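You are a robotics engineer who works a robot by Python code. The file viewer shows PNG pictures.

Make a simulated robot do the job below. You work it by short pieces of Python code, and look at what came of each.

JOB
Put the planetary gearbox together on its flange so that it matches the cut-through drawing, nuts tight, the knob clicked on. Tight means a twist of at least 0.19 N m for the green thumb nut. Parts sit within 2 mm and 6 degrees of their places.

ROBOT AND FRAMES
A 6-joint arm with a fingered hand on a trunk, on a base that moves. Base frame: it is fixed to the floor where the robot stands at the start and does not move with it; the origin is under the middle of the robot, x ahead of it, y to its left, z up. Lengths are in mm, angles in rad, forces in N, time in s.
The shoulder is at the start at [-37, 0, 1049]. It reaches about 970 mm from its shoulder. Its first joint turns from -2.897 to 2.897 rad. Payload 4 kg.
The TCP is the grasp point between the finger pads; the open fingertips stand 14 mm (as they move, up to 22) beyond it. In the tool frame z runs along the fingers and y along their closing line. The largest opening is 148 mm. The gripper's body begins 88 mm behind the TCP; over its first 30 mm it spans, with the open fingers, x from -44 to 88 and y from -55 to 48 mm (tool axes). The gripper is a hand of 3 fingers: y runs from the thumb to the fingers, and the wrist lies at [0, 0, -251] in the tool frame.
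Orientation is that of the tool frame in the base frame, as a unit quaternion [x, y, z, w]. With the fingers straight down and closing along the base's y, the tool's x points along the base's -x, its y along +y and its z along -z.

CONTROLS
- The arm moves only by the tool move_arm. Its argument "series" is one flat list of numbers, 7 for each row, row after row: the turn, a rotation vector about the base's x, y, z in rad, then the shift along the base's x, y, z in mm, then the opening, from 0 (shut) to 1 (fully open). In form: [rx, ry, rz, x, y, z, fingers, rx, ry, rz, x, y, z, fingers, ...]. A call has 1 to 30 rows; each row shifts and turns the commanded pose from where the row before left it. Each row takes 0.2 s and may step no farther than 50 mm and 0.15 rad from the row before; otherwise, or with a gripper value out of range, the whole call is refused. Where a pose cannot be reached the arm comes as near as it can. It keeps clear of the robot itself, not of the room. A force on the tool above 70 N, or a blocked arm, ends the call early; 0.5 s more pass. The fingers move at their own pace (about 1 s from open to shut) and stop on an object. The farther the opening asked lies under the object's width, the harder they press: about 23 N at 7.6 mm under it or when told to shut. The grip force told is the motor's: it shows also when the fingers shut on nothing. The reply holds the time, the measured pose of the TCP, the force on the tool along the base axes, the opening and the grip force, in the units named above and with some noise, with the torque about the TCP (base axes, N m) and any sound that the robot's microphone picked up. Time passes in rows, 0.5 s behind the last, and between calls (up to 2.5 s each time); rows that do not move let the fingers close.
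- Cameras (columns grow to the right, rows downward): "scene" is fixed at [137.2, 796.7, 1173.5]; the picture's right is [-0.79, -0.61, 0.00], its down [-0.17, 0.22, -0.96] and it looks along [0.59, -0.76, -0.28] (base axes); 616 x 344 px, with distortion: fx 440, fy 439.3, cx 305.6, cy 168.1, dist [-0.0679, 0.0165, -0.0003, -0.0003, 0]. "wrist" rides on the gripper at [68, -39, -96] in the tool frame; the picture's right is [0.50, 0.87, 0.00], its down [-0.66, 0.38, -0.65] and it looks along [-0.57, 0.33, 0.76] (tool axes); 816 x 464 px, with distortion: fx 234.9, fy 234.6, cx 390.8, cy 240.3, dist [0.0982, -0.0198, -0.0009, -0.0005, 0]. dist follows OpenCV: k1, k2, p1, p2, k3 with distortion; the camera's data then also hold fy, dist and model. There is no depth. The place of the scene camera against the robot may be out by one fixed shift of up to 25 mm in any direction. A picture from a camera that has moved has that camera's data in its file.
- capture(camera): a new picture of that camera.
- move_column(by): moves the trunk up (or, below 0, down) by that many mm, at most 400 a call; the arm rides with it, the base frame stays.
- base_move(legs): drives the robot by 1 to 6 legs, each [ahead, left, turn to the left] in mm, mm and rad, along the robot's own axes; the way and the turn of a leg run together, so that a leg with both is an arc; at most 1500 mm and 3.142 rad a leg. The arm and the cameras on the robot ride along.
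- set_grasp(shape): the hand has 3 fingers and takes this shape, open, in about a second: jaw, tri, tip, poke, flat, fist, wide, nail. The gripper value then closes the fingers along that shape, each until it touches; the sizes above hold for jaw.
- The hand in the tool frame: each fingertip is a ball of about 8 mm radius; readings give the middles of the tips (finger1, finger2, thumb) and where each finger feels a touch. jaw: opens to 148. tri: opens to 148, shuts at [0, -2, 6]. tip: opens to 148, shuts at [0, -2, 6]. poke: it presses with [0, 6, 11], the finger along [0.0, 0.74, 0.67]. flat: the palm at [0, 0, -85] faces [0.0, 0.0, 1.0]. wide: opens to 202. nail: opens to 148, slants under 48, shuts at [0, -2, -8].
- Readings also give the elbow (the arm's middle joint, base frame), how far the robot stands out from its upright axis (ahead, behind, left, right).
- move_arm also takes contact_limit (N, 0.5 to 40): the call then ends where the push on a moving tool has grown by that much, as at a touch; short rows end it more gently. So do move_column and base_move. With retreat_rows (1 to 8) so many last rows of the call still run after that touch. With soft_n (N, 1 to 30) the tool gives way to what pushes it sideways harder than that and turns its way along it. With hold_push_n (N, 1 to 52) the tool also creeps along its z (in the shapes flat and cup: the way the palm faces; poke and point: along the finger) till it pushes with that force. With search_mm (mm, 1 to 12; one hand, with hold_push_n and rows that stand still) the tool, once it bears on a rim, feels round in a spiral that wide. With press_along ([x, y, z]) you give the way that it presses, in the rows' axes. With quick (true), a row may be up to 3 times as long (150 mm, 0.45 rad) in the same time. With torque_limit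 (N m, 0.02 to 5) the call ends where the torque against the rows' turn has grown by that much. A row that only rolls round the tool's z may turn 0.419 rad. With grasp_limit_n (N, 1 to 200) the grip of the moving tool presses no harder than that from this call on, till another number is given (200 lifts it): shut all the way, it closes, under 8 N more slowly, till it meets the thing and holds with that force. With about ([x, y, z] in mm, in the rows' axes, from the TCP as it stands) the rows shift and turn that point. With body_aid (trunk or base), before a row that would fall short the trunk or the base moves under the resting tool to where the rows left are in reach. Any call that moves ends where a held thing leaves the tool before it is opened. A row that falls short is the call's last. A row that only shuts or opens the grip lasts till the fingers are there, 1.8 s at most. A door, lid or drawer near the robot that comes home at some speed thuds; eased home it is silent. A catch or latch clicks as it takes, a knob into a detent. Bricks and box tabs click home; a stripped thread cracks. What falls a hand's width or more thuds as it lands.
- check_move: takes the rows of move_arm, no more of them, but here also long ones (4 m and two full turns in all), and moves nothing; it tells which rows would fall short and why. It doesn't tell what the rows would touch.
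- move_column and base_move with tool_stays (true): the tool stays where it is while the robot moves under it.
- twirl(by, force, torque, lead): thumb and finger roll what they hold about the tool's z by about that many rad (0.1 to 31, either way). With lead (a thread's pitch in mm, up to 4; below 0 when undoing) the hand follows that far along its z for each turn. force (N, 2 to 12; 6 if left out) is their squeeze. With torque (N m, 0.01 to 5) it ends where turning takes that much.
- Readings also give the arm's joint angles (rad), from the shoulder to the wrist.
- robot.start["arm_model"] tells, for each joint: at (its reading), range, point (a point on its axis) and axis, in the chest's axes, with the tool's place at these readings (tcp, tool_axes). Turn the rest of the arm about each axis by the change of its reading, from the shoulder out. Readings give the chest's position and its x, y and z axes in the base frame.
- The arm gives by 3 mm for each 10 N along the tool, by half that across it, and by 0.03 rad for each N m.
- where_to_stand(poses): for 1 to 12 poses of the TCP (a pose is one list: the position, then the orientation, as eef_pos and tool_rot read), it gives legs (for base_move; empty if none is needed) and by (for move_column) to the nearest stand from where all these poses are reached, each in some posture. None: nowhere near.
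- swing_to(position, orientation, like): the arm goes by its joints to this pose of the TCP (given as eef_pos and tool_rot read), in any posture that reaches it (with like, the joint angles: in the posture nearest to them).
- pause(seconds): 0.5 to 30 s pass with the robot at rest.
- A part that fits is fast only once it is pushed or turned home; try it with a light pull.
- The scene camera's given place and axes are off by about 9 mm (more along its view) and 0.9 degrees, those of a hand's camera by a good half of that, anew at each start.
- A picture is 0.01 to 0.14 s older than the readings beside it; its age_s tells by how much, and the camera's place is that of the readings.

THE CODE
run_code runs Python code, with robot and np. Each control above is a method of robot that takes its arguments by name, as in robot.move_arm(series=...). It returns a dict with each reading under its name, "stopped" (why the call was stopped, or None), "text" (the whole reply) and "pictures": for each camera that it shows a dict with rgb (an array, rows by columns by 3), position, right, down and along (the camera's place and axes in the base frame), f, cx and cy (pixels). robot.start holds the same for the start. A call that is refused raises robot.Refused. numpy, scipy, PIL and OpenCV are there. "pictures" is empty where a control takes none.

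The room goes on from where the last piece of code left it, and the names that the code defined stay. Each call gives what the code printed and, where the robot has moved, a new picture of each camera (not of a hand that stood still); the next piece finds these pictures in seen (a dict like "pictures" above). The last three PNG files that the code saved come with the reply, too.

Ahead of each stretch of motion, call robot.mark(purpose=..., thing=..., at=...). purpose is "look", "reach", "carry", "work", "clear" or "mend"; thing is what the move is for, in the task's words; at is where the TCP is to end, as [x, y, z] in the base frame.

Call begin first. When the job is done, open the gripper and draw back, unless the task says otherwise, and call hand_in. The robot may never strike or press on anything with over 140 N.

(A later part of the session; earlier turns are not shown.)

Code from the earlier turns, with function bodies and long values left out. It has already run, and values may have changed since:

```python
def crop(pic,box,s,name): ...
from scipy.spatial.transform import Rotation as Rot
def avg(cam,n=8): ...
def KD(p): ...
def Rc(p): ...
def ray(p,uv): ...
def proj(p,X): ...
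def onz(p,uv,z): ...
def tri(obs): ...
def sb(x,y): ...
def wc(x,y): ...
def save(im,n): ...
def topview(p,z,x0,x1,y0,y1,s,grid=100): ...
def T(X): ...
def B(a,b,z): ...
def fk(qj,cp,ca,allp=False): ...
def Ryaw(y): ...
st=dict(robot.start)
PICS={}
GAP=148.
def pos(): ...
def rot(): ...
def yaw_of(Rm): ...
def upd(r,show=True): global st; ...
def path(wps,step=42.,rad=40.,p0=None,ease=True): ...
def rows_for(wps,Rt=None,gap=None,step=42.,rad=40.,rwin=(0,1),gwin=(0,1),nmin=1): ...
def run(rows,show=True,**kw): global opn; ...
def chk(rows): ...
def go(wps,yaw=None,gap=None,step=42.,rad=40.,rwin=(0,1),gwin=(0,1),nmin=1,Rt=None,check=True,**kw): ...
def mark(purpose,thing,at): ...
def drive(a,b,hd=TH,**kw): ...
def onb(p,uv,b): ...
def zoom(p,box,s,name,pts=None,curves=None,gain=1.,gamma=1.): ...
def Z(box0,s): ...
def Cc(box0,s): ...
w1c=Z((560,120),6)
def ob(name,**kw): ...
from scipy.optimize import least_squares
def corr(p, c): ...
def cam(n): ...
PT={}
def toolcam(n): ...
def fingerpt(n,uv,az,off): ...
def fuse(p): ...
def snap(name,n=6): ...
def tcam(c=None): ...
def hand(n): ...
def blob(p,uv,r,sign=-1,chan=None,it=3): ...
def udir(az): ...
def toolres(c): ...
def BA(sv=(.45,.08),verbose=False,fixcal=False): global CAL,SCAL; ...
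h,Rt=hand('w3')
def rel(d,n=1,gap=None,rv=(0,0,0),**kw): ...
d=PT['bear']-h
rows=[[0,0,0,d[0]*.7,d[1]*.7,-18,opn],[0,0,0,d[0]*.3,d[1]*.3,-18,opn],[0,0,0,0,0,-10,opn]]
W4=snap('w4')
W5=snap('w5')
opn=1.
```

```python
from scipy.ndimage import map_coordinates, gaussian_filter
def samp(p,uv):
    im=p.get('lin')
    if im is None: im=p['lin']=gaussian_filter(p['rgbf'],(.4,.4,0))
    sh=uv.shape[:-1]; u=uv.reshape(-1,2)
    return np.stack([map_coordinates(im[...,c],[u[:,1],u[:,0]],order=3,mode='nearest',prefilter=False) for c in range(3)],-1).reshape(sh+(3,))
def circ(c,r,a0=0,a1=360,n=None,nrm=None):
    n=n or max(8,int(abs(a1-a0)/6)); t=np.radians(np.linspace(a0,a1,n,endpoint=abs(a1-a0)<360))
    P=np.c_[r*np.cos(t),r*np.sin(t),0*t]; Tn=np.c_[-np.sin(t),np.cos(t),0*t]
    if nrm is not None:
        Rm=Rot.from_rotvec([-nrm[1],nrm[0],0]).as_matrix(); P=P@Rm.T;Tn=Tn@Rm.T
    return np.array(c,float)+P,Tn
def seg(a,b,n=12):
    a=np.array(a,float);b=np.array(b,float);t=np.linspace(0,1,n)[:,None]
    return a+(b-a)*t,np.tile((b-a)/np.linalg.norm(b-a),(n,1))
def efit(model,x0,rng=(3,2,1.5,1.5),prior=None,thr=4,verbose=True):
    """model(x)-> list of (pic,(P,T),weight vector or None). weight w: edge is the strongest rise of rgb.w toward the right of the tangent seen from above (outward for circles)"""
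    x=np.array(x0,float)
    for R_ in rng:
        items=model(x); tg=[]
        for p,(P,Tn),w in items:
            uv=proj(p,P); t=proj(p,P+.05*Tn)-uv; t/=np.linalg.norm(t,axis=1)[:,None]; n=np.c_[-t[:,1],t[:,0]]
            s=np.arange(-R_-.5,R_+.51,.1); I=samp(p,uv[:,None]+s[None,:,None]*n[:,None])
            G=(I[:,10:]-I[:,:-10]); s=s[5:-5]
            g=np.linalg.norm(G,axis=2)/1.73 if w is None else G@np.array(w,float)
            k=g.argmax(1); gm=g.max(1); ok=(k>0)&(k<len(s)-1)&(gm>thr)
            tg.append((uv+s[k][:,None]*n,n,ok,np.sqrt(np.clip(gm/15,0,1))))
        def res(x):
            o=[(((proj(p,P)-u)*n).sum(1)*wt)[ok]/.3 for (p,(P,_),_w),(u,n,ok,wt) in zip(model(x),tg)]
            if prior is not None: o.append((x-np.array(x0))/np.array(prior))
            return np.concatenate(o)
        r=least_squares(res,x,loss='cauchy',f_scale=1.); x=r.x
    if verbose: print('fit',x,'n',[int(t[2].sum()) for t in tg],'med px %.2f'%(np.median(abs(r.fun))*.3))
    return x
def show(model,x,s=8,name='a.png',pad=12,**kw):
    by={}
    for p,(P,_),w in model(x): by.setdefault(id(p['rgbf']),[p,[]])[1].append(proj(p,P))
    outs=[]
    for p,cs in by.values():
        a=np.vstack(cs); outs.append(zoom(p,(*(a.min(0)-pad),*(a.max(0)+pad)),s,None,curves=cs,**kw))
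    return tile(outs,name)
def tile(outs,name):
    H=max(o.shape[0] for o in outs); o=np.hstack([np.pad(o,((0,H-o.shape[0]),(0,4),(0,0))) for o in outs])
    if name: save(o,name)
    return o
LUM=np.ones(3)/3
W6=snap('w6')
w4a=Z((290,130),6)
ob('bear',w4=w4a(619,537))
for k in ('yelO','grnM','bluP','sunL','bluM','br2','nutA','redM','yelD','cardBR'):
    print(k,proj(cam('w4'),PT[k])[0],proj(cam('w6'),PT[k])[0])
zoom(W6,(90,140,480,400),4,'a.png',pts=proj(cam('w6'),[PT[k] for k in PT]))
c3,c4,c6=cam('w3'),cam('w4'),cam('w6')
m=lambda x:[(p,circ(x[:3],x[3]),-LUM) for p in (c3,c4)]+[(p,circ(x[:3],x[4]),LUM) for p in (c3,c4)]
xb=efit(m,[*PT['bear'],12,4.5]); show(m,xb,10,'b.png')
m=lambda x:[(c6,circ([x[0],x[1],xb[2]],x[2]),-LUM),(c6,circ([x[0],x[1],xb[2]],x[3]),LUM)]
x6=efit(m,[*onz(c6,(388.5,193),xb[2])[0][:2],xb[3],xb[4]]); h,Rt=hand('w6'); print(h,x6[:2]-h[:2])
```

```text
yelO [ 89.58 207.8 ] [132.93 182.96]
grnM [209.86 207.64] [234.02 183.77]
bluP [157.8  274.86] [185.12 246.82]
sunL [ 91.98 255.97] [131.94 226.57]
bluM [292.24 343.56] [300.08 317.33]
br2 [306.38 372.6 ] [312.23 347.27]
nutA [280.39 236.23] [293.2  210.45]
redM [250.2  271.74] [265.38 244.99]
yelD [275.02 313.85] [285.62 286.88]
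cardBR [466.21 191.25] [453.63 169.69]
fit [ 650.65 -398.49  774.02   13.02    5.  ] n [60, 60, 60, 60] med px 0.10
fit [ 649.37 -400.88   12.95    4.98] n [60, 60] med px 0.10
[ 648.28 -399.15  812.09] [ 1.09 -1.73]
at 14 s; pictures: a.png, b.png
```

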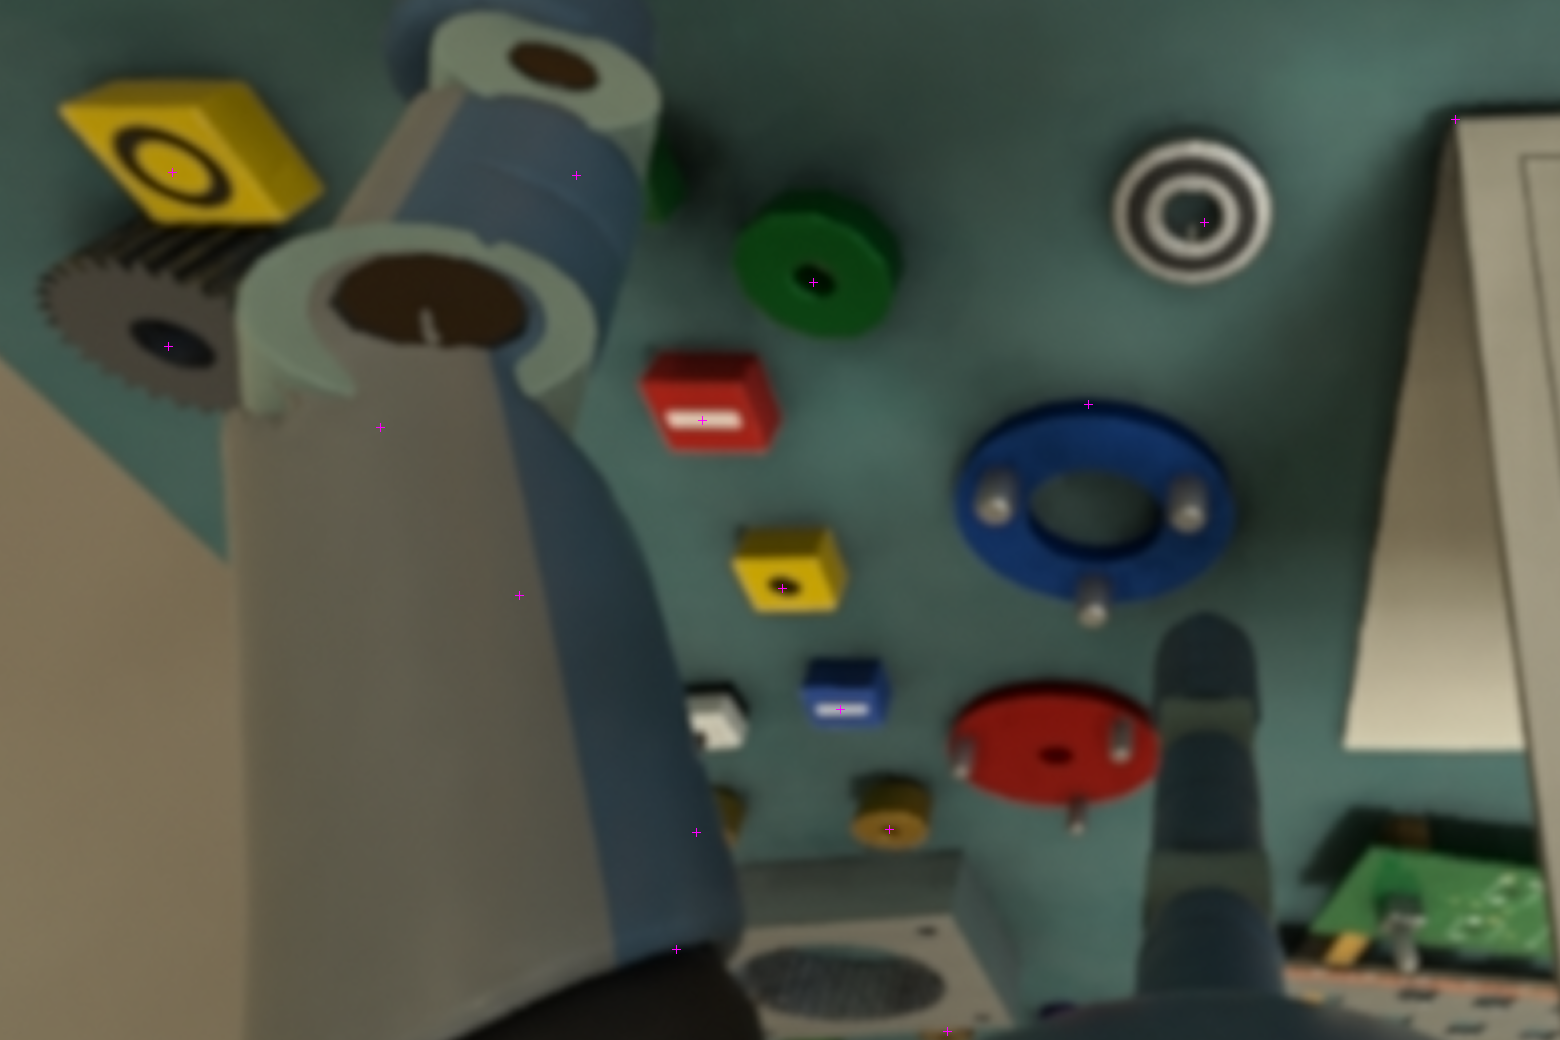

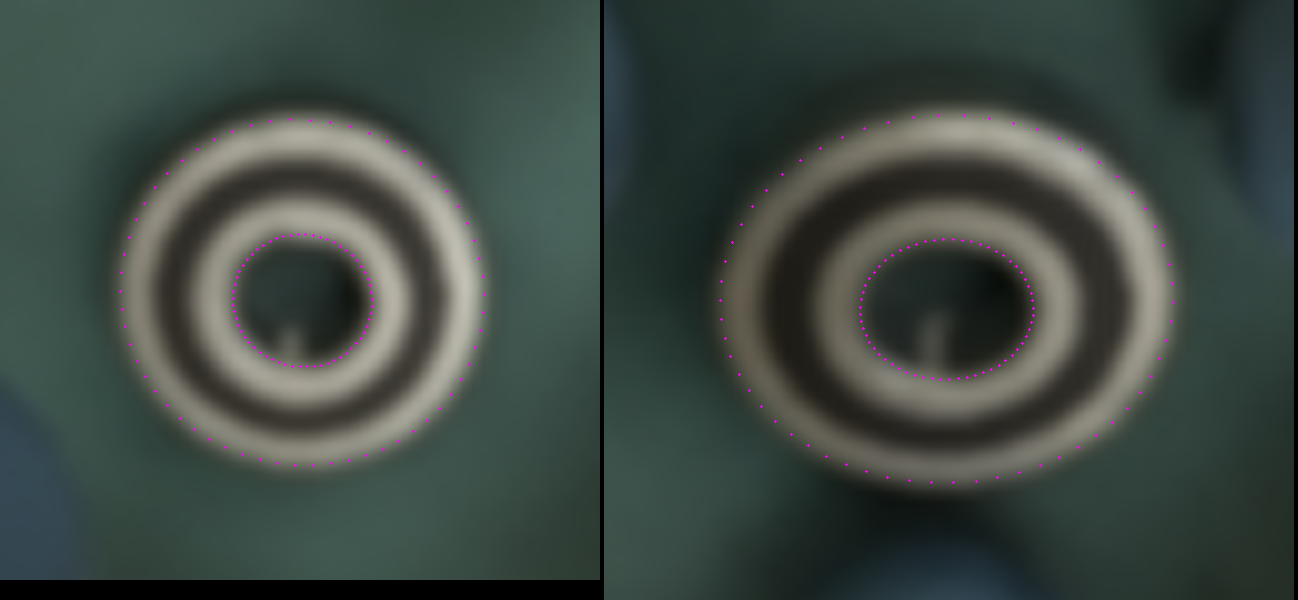

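```python
d=x6[:2]-h[:2]
mark('reach','bearing',[*x6[:2],781])
g=37/GAP
run([[0,0,0,d[0]/2,d[1]/2,-1,g],[0,0,0,d[0]/2,d[1]/2,-2,g],[0,0,0,0,0,-4,g],[0,0,0,0,0,-6,g],[0,0,0,0,0,-6,g]])
print(st['fingertips'])
W7=snap('w7')
zoom(W7,(290,130,500,300),6,'a.png')
```

```text
t15.6 pos [649.4, -400.5, 794.8] T [ 513.9 -564.   794.8] yaw -14.3 tilt [0.14 0.21] F [-0.4, 0.3, 0.2] M [0.02, 0.0, 0.0] gap 68.9 grip 0.1 stop None
   > joints allow a turn about the tool's z of: [4.712, -1.222]
[[30.8, 17.8, -3.3], [-31.0, 17.8, -3.1], [-0.3, -47.6, 5.6]]
at 16 s; pictures: scene, wrist, a.png
```

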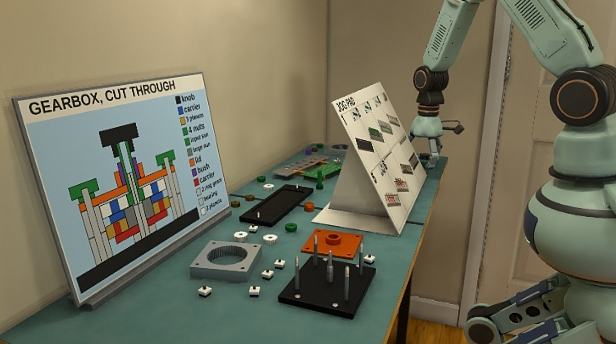

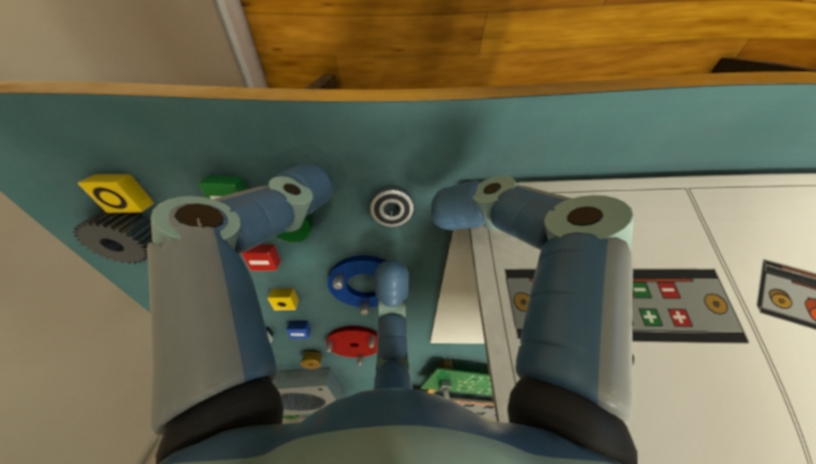

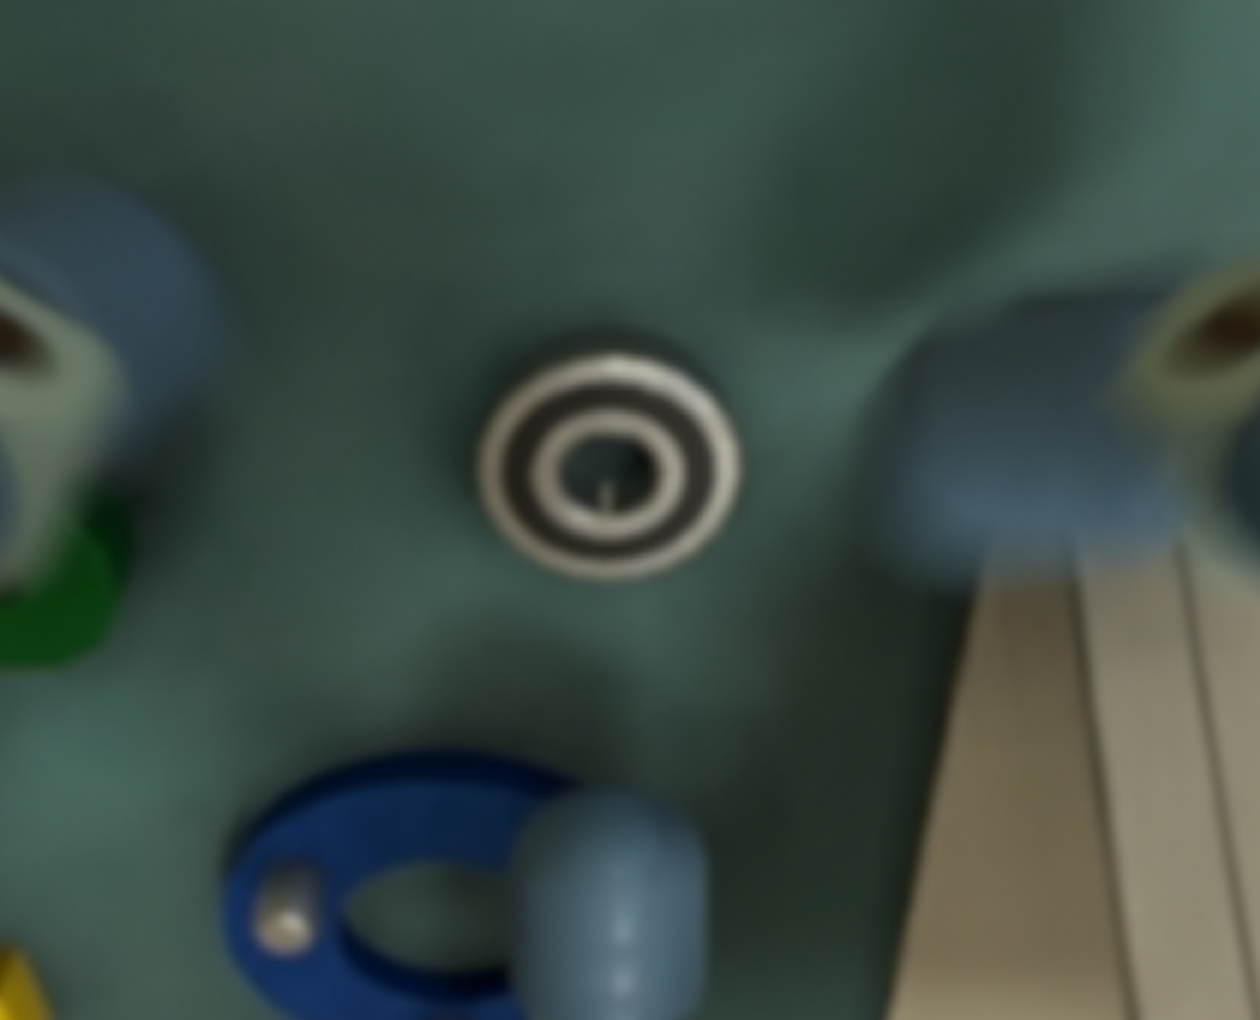

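```python
W7=snap('w7'); zoom(W7,(290,130,500,300),6,'a.png')
rel([0,0,-6],4,contact_limit=2.5)
print(st['fingertips'])
W8=snap('w8'); zoom(W8,(290,130,500,300),6,'b.png')
```

```text
t17.7 pos [649.7, -401.4, 787.0] T [ 513.9 -564.9  787. ] yaw -14.3 tilt [0.14 0.21] F [-0.3, 0.3, -0.4] M [0.01, -0.03, -0.01] gap 37.5 grip 0.0 stop None
   > joints allow a turn about the tool's z of: [4.712, -1.222]
[[23.4, 13.2, -7.5], [-22.5, 13.6, -8.2], [0.8, -27.1, -7.7]]
at 18 s; pictures: scene, wrist, a.png, b.png
```

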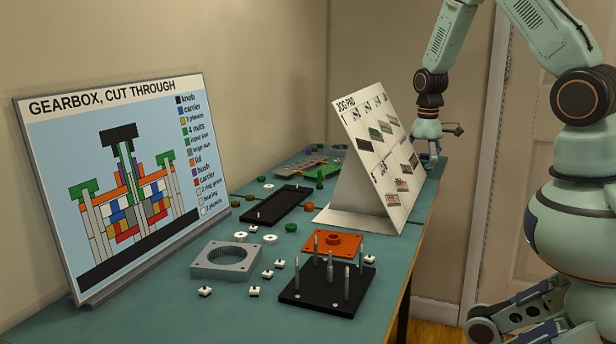

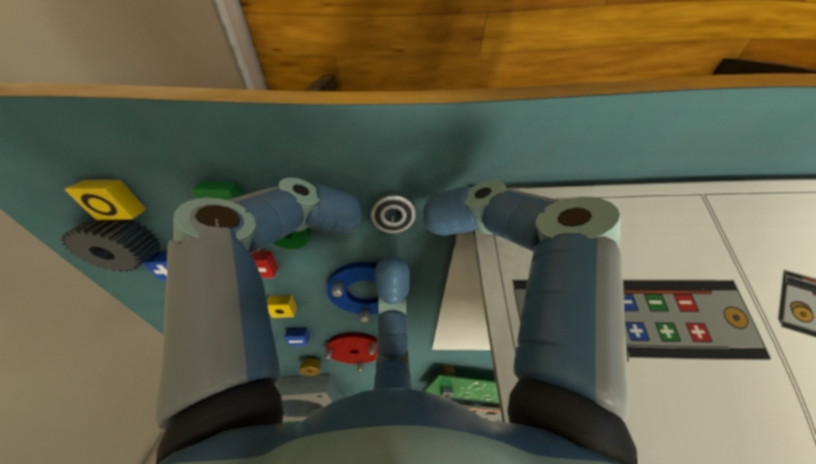

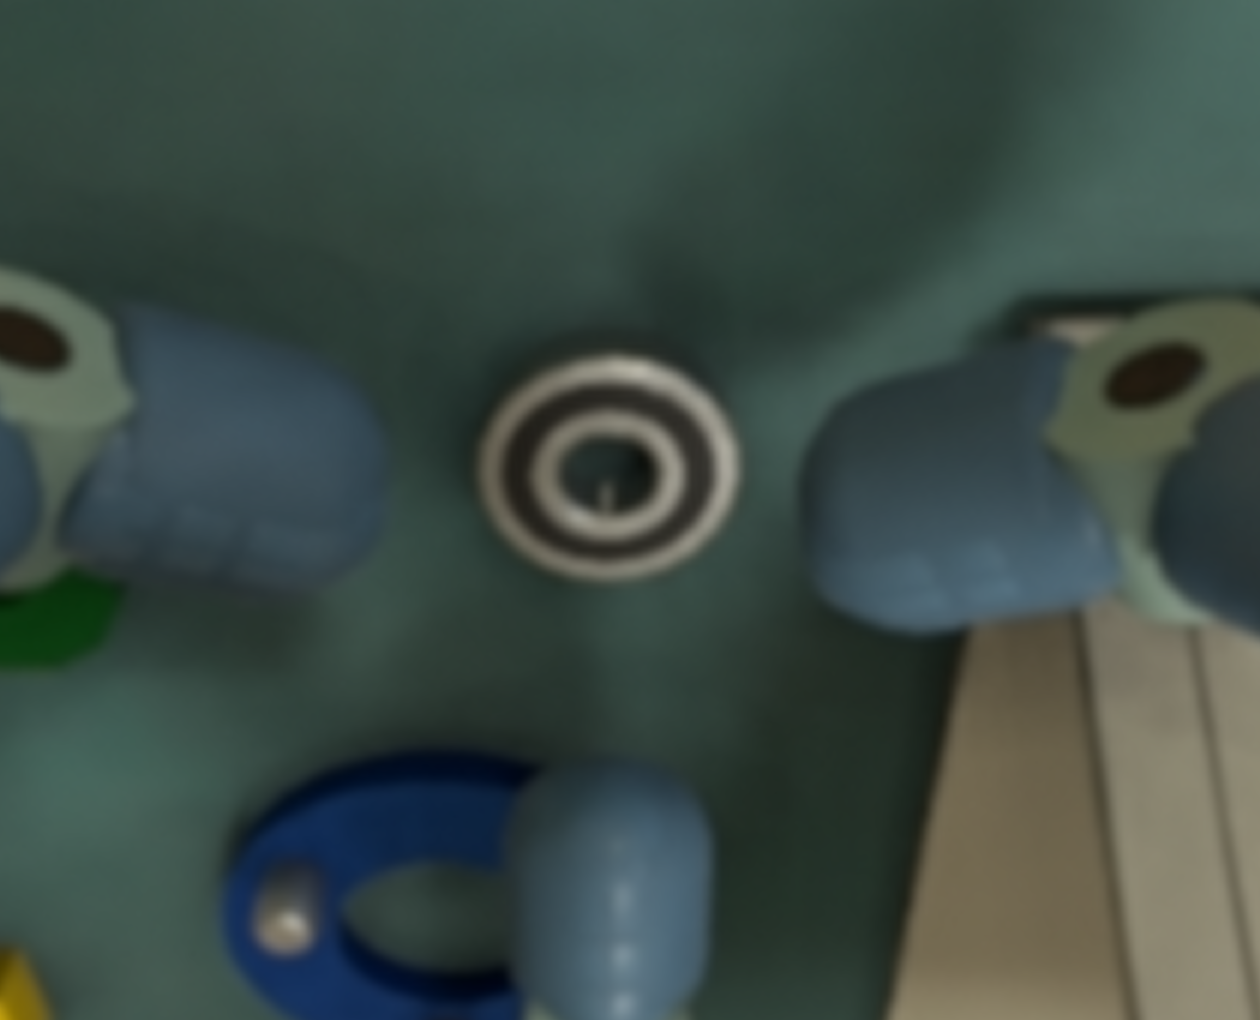

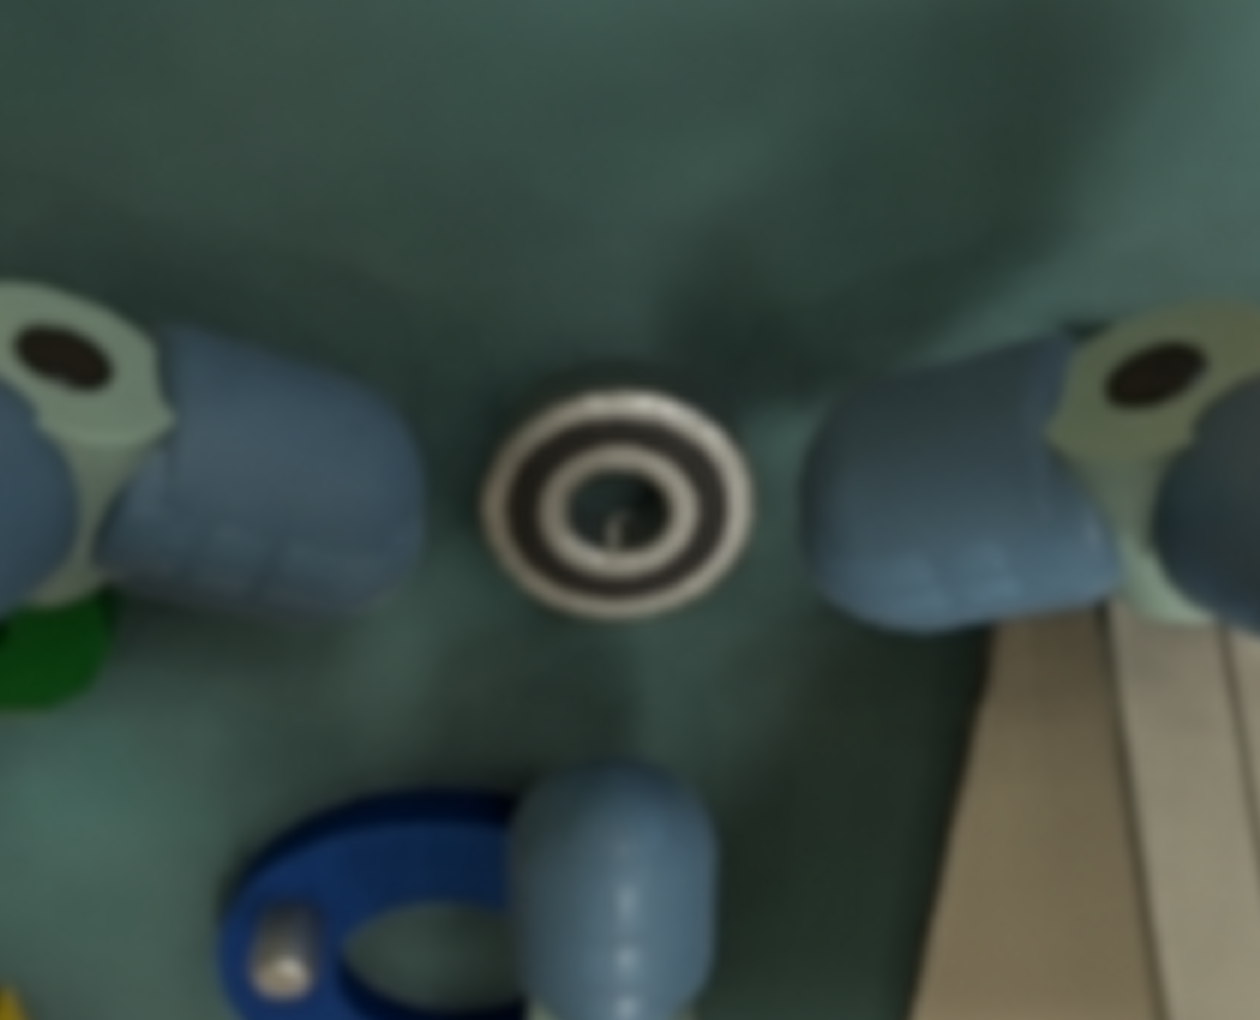

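```python
run([[0,0,0,0,0,-d_,opn] for d_ in (4,3,2,1.5,1.5,1.2,1.2,1.2,1.2,1.2,1.2,1.2)],contact_limit=2.5)
print(st['fingertips'])
W9=snap('w9'); zoom(W9,(290,130,500,300),6,'b.png')
```

```text
t20.7 pos [649.7, -400.9, 769.8] T [ 514.  -564.5  769.8] yaw -14.3 tilt [0.14 0.21] F [-0.6, 0.7, 1.3] M [0.01, 0.01, 0.01] gap 37.6 grip 0.1 stop stopped in row 12: the force on the tool changed by as much as was asked; the commanded pose now lies on the row's line, as far along as the tool got
   > touch: [[21.1, 6.5, -0.1], -, -]
   > joints allow a turn about the tool's z of: [4.712, -1.222]
   > stopped in row 12: the force on the tool changed by as much as was asked; the commanded pose now lies on the row's line, as far along as the tool got
[[23.4, 13.2, -7.5], [-22.5, 13.6, -8.2], [0.8, -27.1, -7.7]]
at 21 s; pictures: scene, wrist, b.png
```

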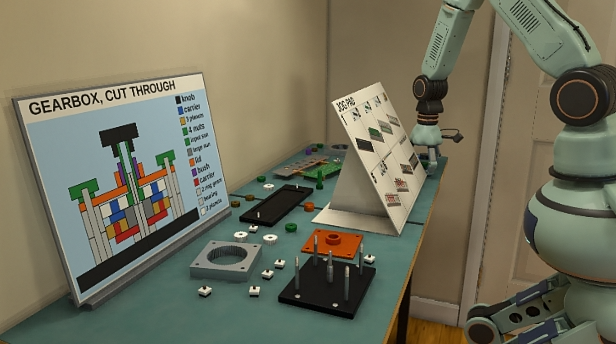

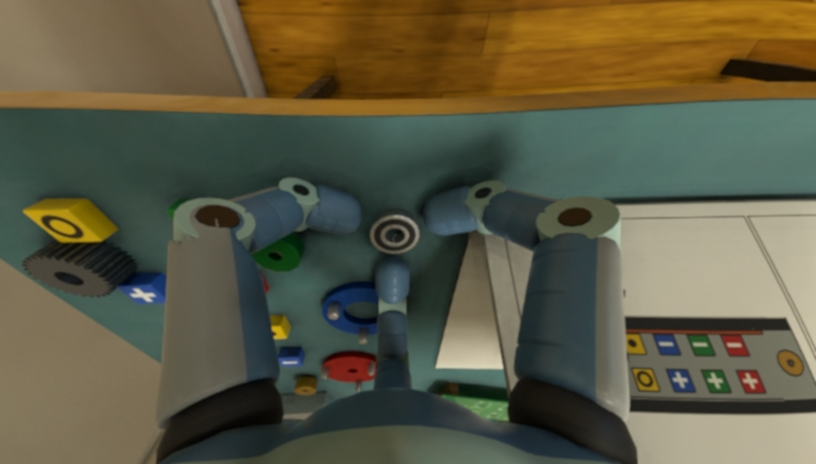

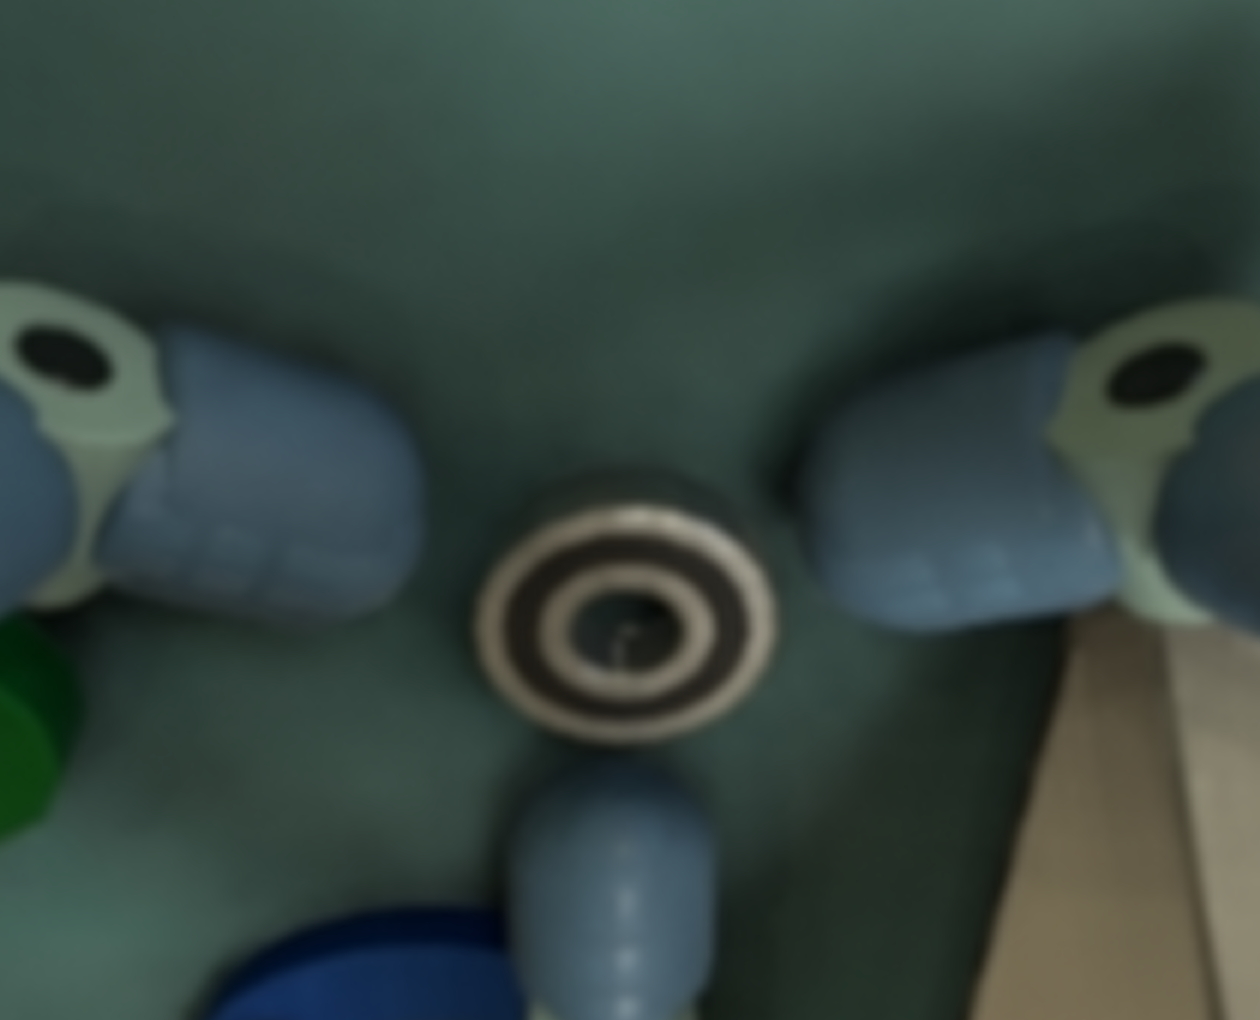

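```python
run([[0,0,0,0,0,0,0]]*3,grasp_limit_n=5,hold_push_n=3)
print(st['fingertips'])
W10=snap('w10'); zoom(W10,(330,170,460,290),9,'b.png')
```

```text
t22.0 pos [647.8, -402.0, 769.2] T [ 511.9 -565.   769.2] yaw -14.3 tilt [0.14 0.21] F [0.5, 0.2, 1.6] M [-0.01, 0.0, -0.03] gap 23.4 grip 5.3 stop None
   > mean force: [0.28, 0.14, 2.76]
   > touch: [[10.5, 6.5, -7.4], [-11.4, 5.7, -8.0], [0.3, -13.7, -6.1]]
   > joints allow a turn about the tool's z of: [4.712, -1.222]
[[16.0, 8.1, -8.2], [-16.2, 9.6, -8.5], [0.2, -19.5, -8.7]]
at 22 s; pictures: scene, wrist, b.png
```

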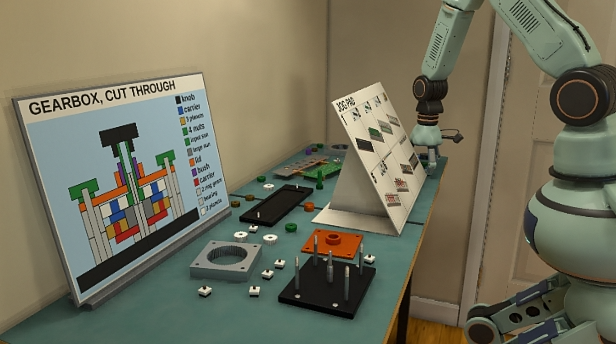

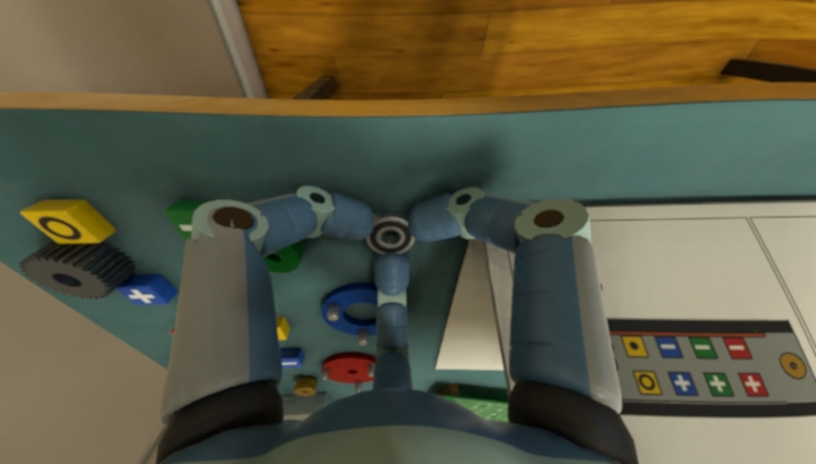

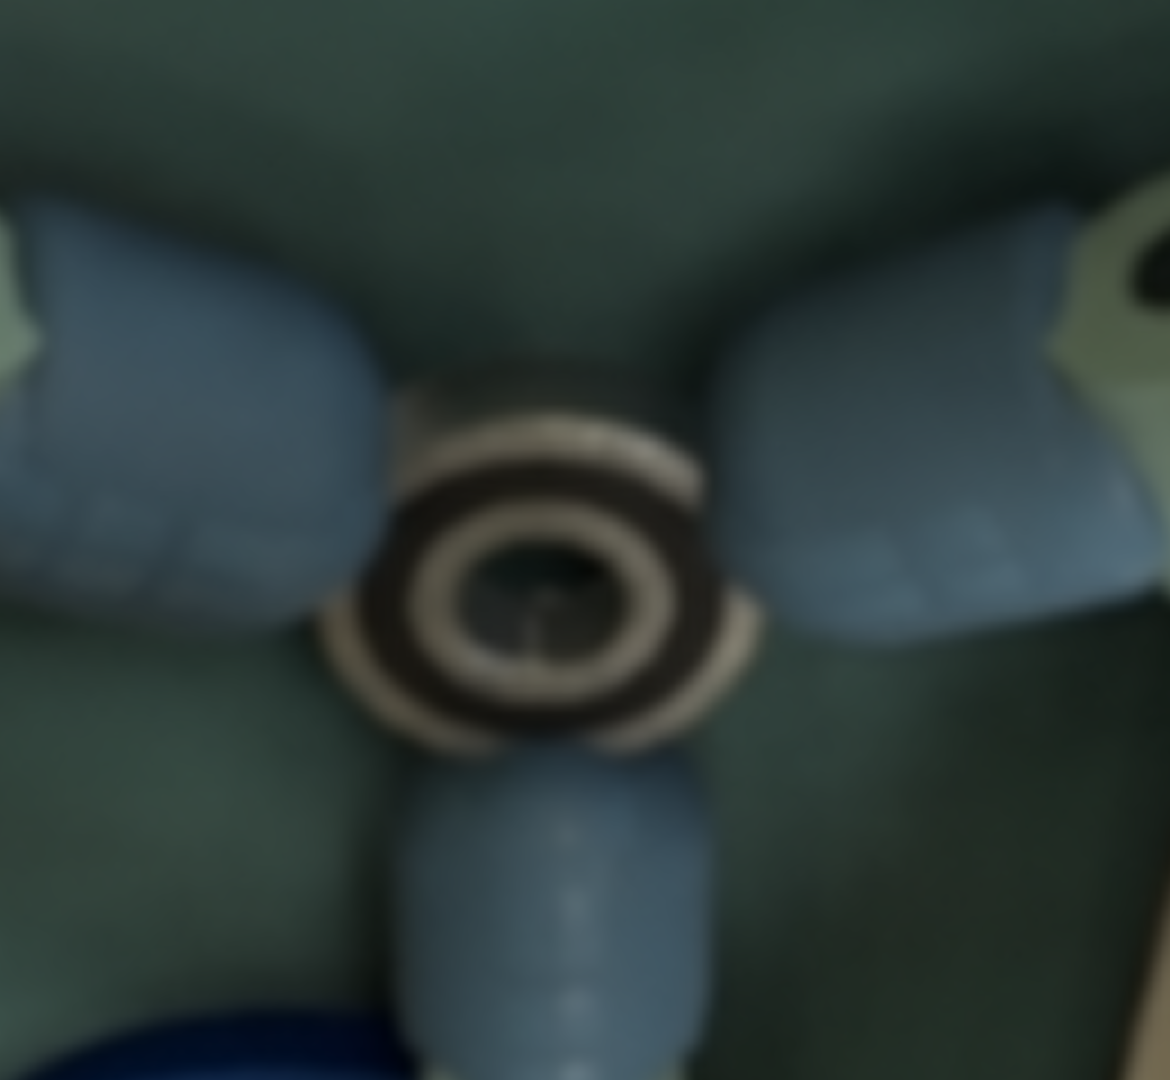

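```python
FC=np.mean([PT['scr%d'%i] for i in (1,2,3,4)],0)
mark('carry','bearing',[FC[0],FC[1],790])
run([[0,0,0,0,0,z_,0] for z_ in (4,8,8,10)])
print(st['fingertips'])
if st['finger_gap']>18:
    go([B(505,-565,860),B(450,-470,905),B(450,-120,905),B(545,60,900),[FC[0],FC[1],872]],yaw=-14,rad=70)
    W11=snap('w11'); zoom(W11,(200,40,600,400),3.3,'a.png',gamma=.8)
```

```text
t23.3 pos [649.1, -402.8, 799.2] T [ 512.9 -566.1  799.2] yaw -14.3 tilt [0.14 0.21] F [-0.8, 1.2, 0.0] M [0.03, 0.01, 0.02] gap 22.7 grip 5.1 stop None
   > touch: [[11.1, 6.2, -7.3], [-9.8, 6.0, -8.6], [-0.5, -13.1, -7.0]]
   > joints allow a turn about the tool's z of: [4.712, -1.222]
[[16.0, 8.1, -8.2], [-16.2, 9.6, -8.5], [-0.5, -19.6, -9.4]]
t27.8 pos [509.2, 271.9, 871.2] T [564.4 121.  871.2] yaw -13.8 tilt [-0.03 -0.23] F [-0.5, -1.0, -0.3] M [-0.01, -0.03, 0.0] gap 21.2 grip 5.3 stop None
   > touch: [[11.4, 4.6, -3.0], [-10.9, 6.4, -2.2], [-1.0, -14.3, -0.4]]
   > joints allow a turn about the tool's z of: [2.967, -2.793]
at 28 s; pictures: scene, wrist, a.png
```

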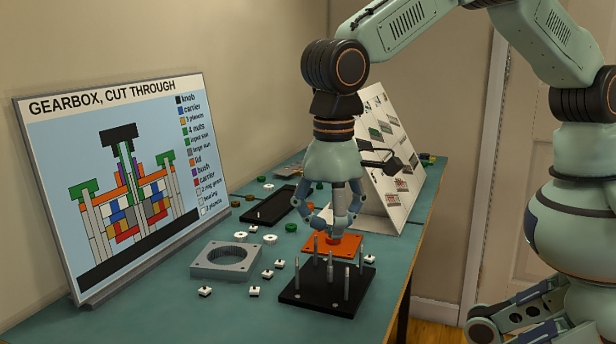

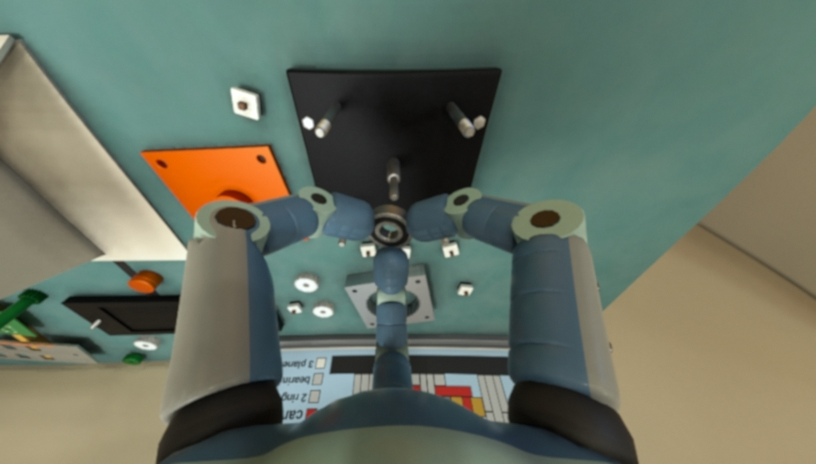

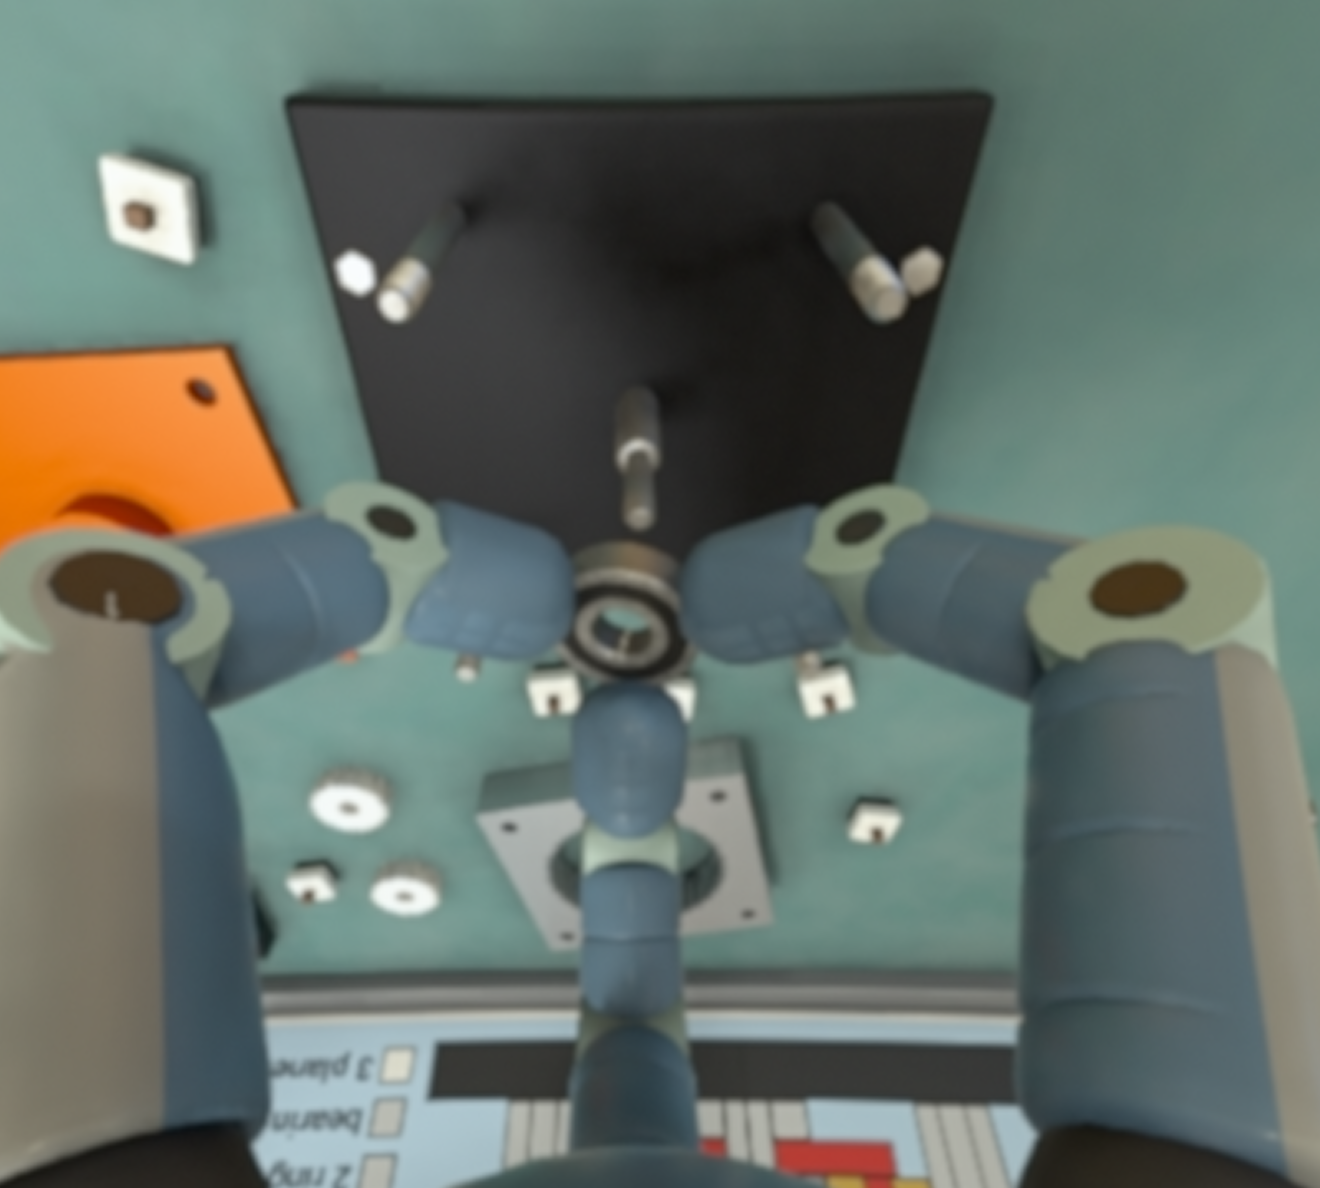

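```python
print(st['fingertips'])
w11a=Z((200,40),3.3)
ob('scr2',w11=w11a(355,273)); ob('scr4',w11=w11a(922,271)); ob('lidh3',w11=w11a(201,391)); ob('wp1',w11=w11a(349,808)); ob('wp2',w11=w11a(404,897))
ob('r1h2',w11=w11a(509,828)); ob('r1h3',w11=w11a(717,796)); ob('r1h4',w11=w11a(748,914)); ob('r1h1',w11=w11a(567,937),scene=sb(218,566))
ob('shaft',w11=w11a(639,518),w1=w1c(745,531),scene=sb(802,606))
ob('stFL',w11=w11a(887,305),w1=w1c(1000,384),scene=sb(886,684)); ob('stFR',w11=w11a(395,306),scene=sb(958,568))
ob('stBL',w11=w11a(810,663),w1=w1c(851,603),scene=sb(634,635)); ob('stBR',w11=w11a(467,673),scene=sb(729,529))
BA()
for k in ('scr2','scr4','shaft','stFL','stFR','stBL','stBR','r1h1','r1h2','r1h3','r1h4'): print(k,PT[k],T(PT[k]))
def tview(n):
    q=tcam(); q['rgbf']=PICS[n]['rgbf']; q['rgb']=PICS[n]['rgb']; q.pop('lin',None); return q
t9=tview('w10'); t11=tview('w11')
mb=lambda t:(lambda x:[(t,circ(x[:3],5,nrm=x[3:5]),None),(t,circ(x[:3],7.7,nrm=x[3:5]),None),(t,circ(x[:3],10.6,-60,0,nrm=x[3:5]),None)])
x10=efit(mb(t9),[*onz(t9,(390.3,237),-6)[0],0,0],rng=(1.5,1.5,1)); x11=efit(mb(t11),[*onz(t11,(389.5,230),0)[0],0,0],rng=(1.5,1.5,1))
tile([show(mb(t9),x10,10,None),show(mb(t11),x11,10,None),zoom(W11,(370,150,420,210),10,None)],'a.png')
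h,Rt=hand('w11'); print(h,'shaft in tool',(PT['shaft']-h)@Rt)
```

```text
[[15.1, 8.4, -8.8], [-15.0, 8.0, -8.4], [-0.5, -19.6, -9.4]]
CAL [-0.81  2.39 -1.7  -0.23  0.2   0.3 ] sd [0.22 1.03 2.26 0.09 0.07 0.06] SCAL [-9.54  5.91 23.4  -0.71 -0.39 -0.21] rms 0.1824457563031153 tool [-1.24 -0.17 -0.4   0.77  0.47  0.15  0.76 -0.26  0.26]
  big ('stBL', 'scene') [0.8  0.76]
scr2 [500.26 206.63 781.65] [537.8  60.7 781.7]
scr4 [465.29 325.79 782.21] [537.1 184.9 782.2]
shaft [511.48 274.31 833.93] [567.3 122.7 833.9]
stFL [462.34 301.49 835.77] [527.5 162.4 835.8]
stFR [484.21 225.3  836.49] [527.6  83.1 836.5]
stBL [537.61 323.54 834.81] [606.  162.8 834.8]
stBR [560.61 247.37 836.18] [607.1  83.3 836.2]
r1h1 [749.22 312.37 788.75] [806.3  93.8 788.7]
r1h2 [679.18 273.43 789.26] [728.2  75.6 789.3]
r1h3 [639.78 342.94 789.28] [709.5 153.3 789.3]
r1h4 [709.75 382.34 789.17] [787.6 171.9 789.2]
fit [-1.68 -0.02 -4.79  0.01  0.01] n [58, 60, 10] med px 0.11
fit [ 5.67 -4.52 -9.57  0.05  0.08] n [46, 44, 7] med px 0.20
[509.52 272.27 871.68] shaft in tool [-1.41  2.59 37.74]
at 28 s; pictures: a.png
```

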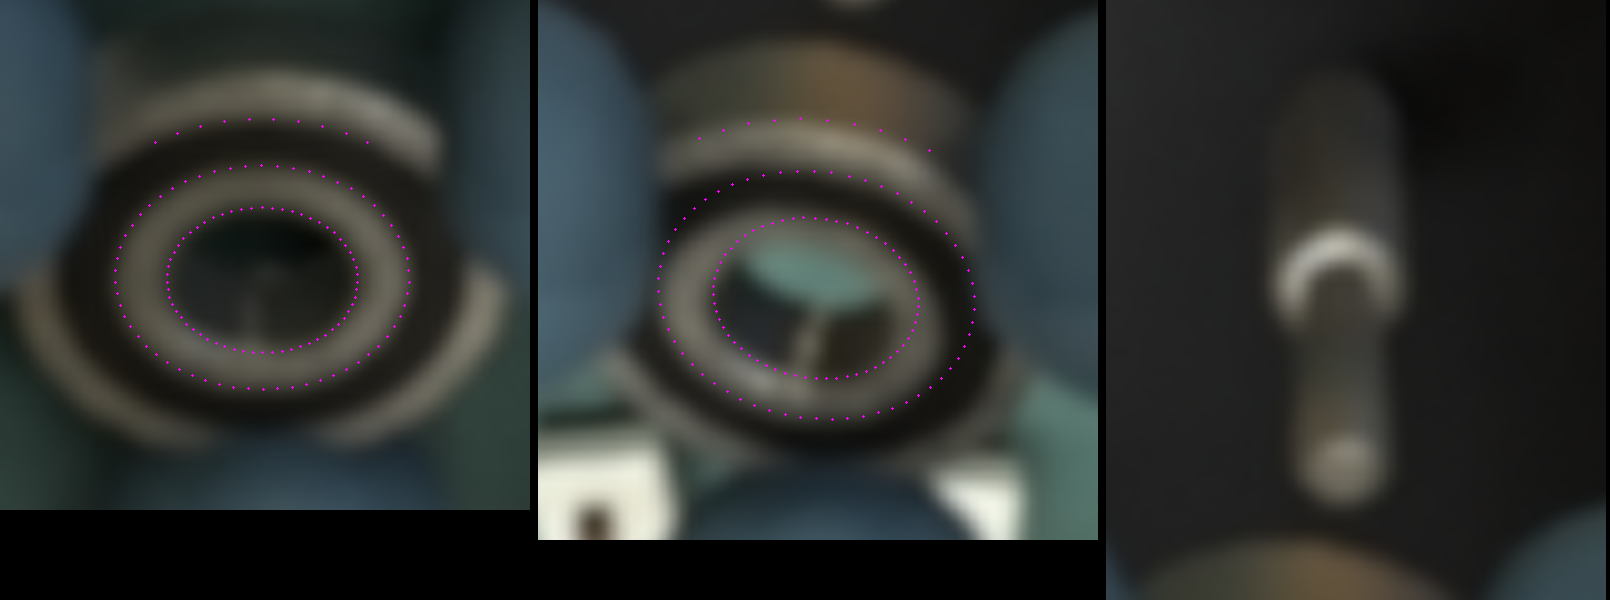

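```python
mb=lambda t:(lambda x:[(t,circ(x[:3],5,nrm=x[3:5]),-LUM),(t,circ(x[:3],7.7,nrm=x[3:5]),LUM),(t,circ(x[:3],10.6,-60,0,nrm=x[3:5]),-LUM),(t,circ(x[:3],10.6,70,110,nrm=x[3:5]),-LUM),(t,circ(x[:3],10.6,190,230,nrm=x[3:5]),-LUM)])
x10=efit(mb(t9),x10,rng=(1.5,1.5,1)); x11=efit(mb(t11),[*onz(t11,(389.0,229.5),0)[0],0,0],rng=(2.5,2,1.5,1))
tile([show(mb(t9),x10,10,None),show(mb(t11),x11,10,None)],'a.png')
c11=cam('w11')
print(np.linalg.norm(onz(c11,(387.2,178.5),808)-onz(c11,(399.8,178.5),808)),np.linalg.norm(onz(c11,(389,196.5),833)-onz(c11,(398.2,196.5),833)))
```

```text
fit [-1.26 -0.26 -5.39  0.01  0.  ] n [58, 60, 10, 8, 8] med px 0.11
fit [-2.2  -0.92 -0.33  0.17  0.13] n [43, 60, 10, 8, 7] med px 0.19
9.351690163727298 6.125932912056909
at 28 s; pictures: a.png
```

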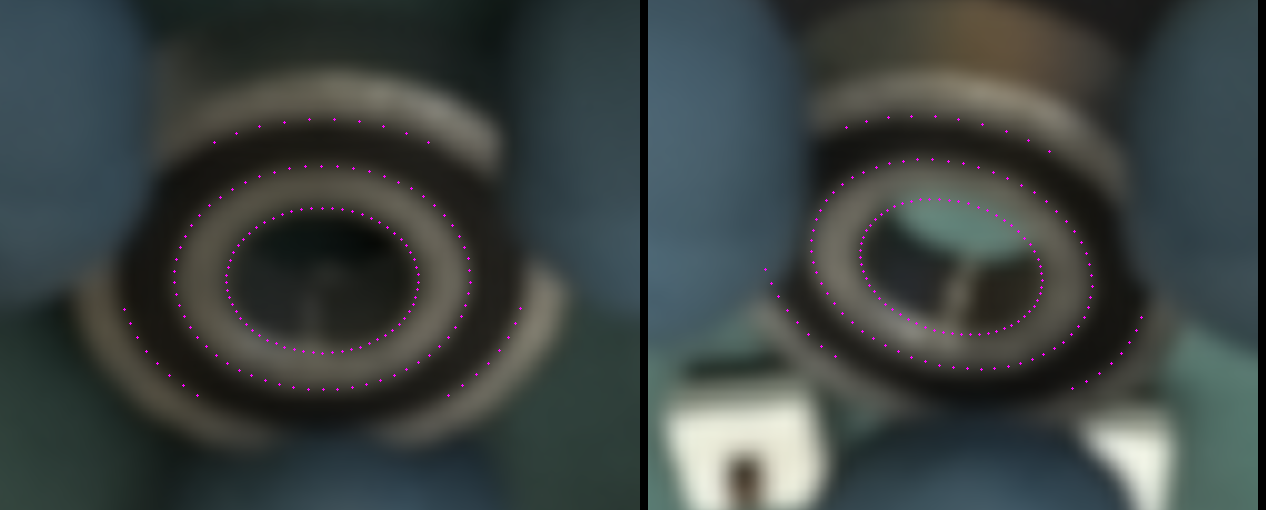

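```python
d=Rt@np.array([0.25,3.1,0])
run([[0,0,0,d[0]*.7,d[1]*.7,-12,0],[0,0,0,d[0]*.3,d[1]*.3,-12,0]]+[[0,0,0,0,0,-5,0]]*6+[[0,0,0,0,0,-2,0]]*6,contact_limit=2.5)
print(st['fingertips'])
W12=snap('w12',3); zoom(W12,(330,150,460,290),8,'a.png',gamma=.8)
```

```text
t31.8 pos [511.2, 277.4, 808.4] T [567.9 125.7 808.4] yaw -13.8 tilt [-0.01 -0.11] F [-0.4, 0.0, 0.1] M [0.0, 0.03, 0.0] gap 21.8 grip 5.1 stop stopped in row 14: the force on the tool changed by as much as was asked; the commanded pose now lies on the row's line, as far along as the tool got
   > touch: [[10.6, 3.4, -3.6], [-11.4, 4.2, -1.9], [-1.3, -15.1, -2.7]]
   > joints allow a turn about the tool's z of: [2.967, -2.793]
   > stopped in row 14: the force on the tool changed by as much as was asked; the commanded pose now lies on the row's line, as far along as the tool got
[[15.1, 8.4, -8.8], [-15.0, 8.0, -8.4], [-0.3, -20.4, -9.5]]
at 32 s; pictures: scene, wrist, a.png
```

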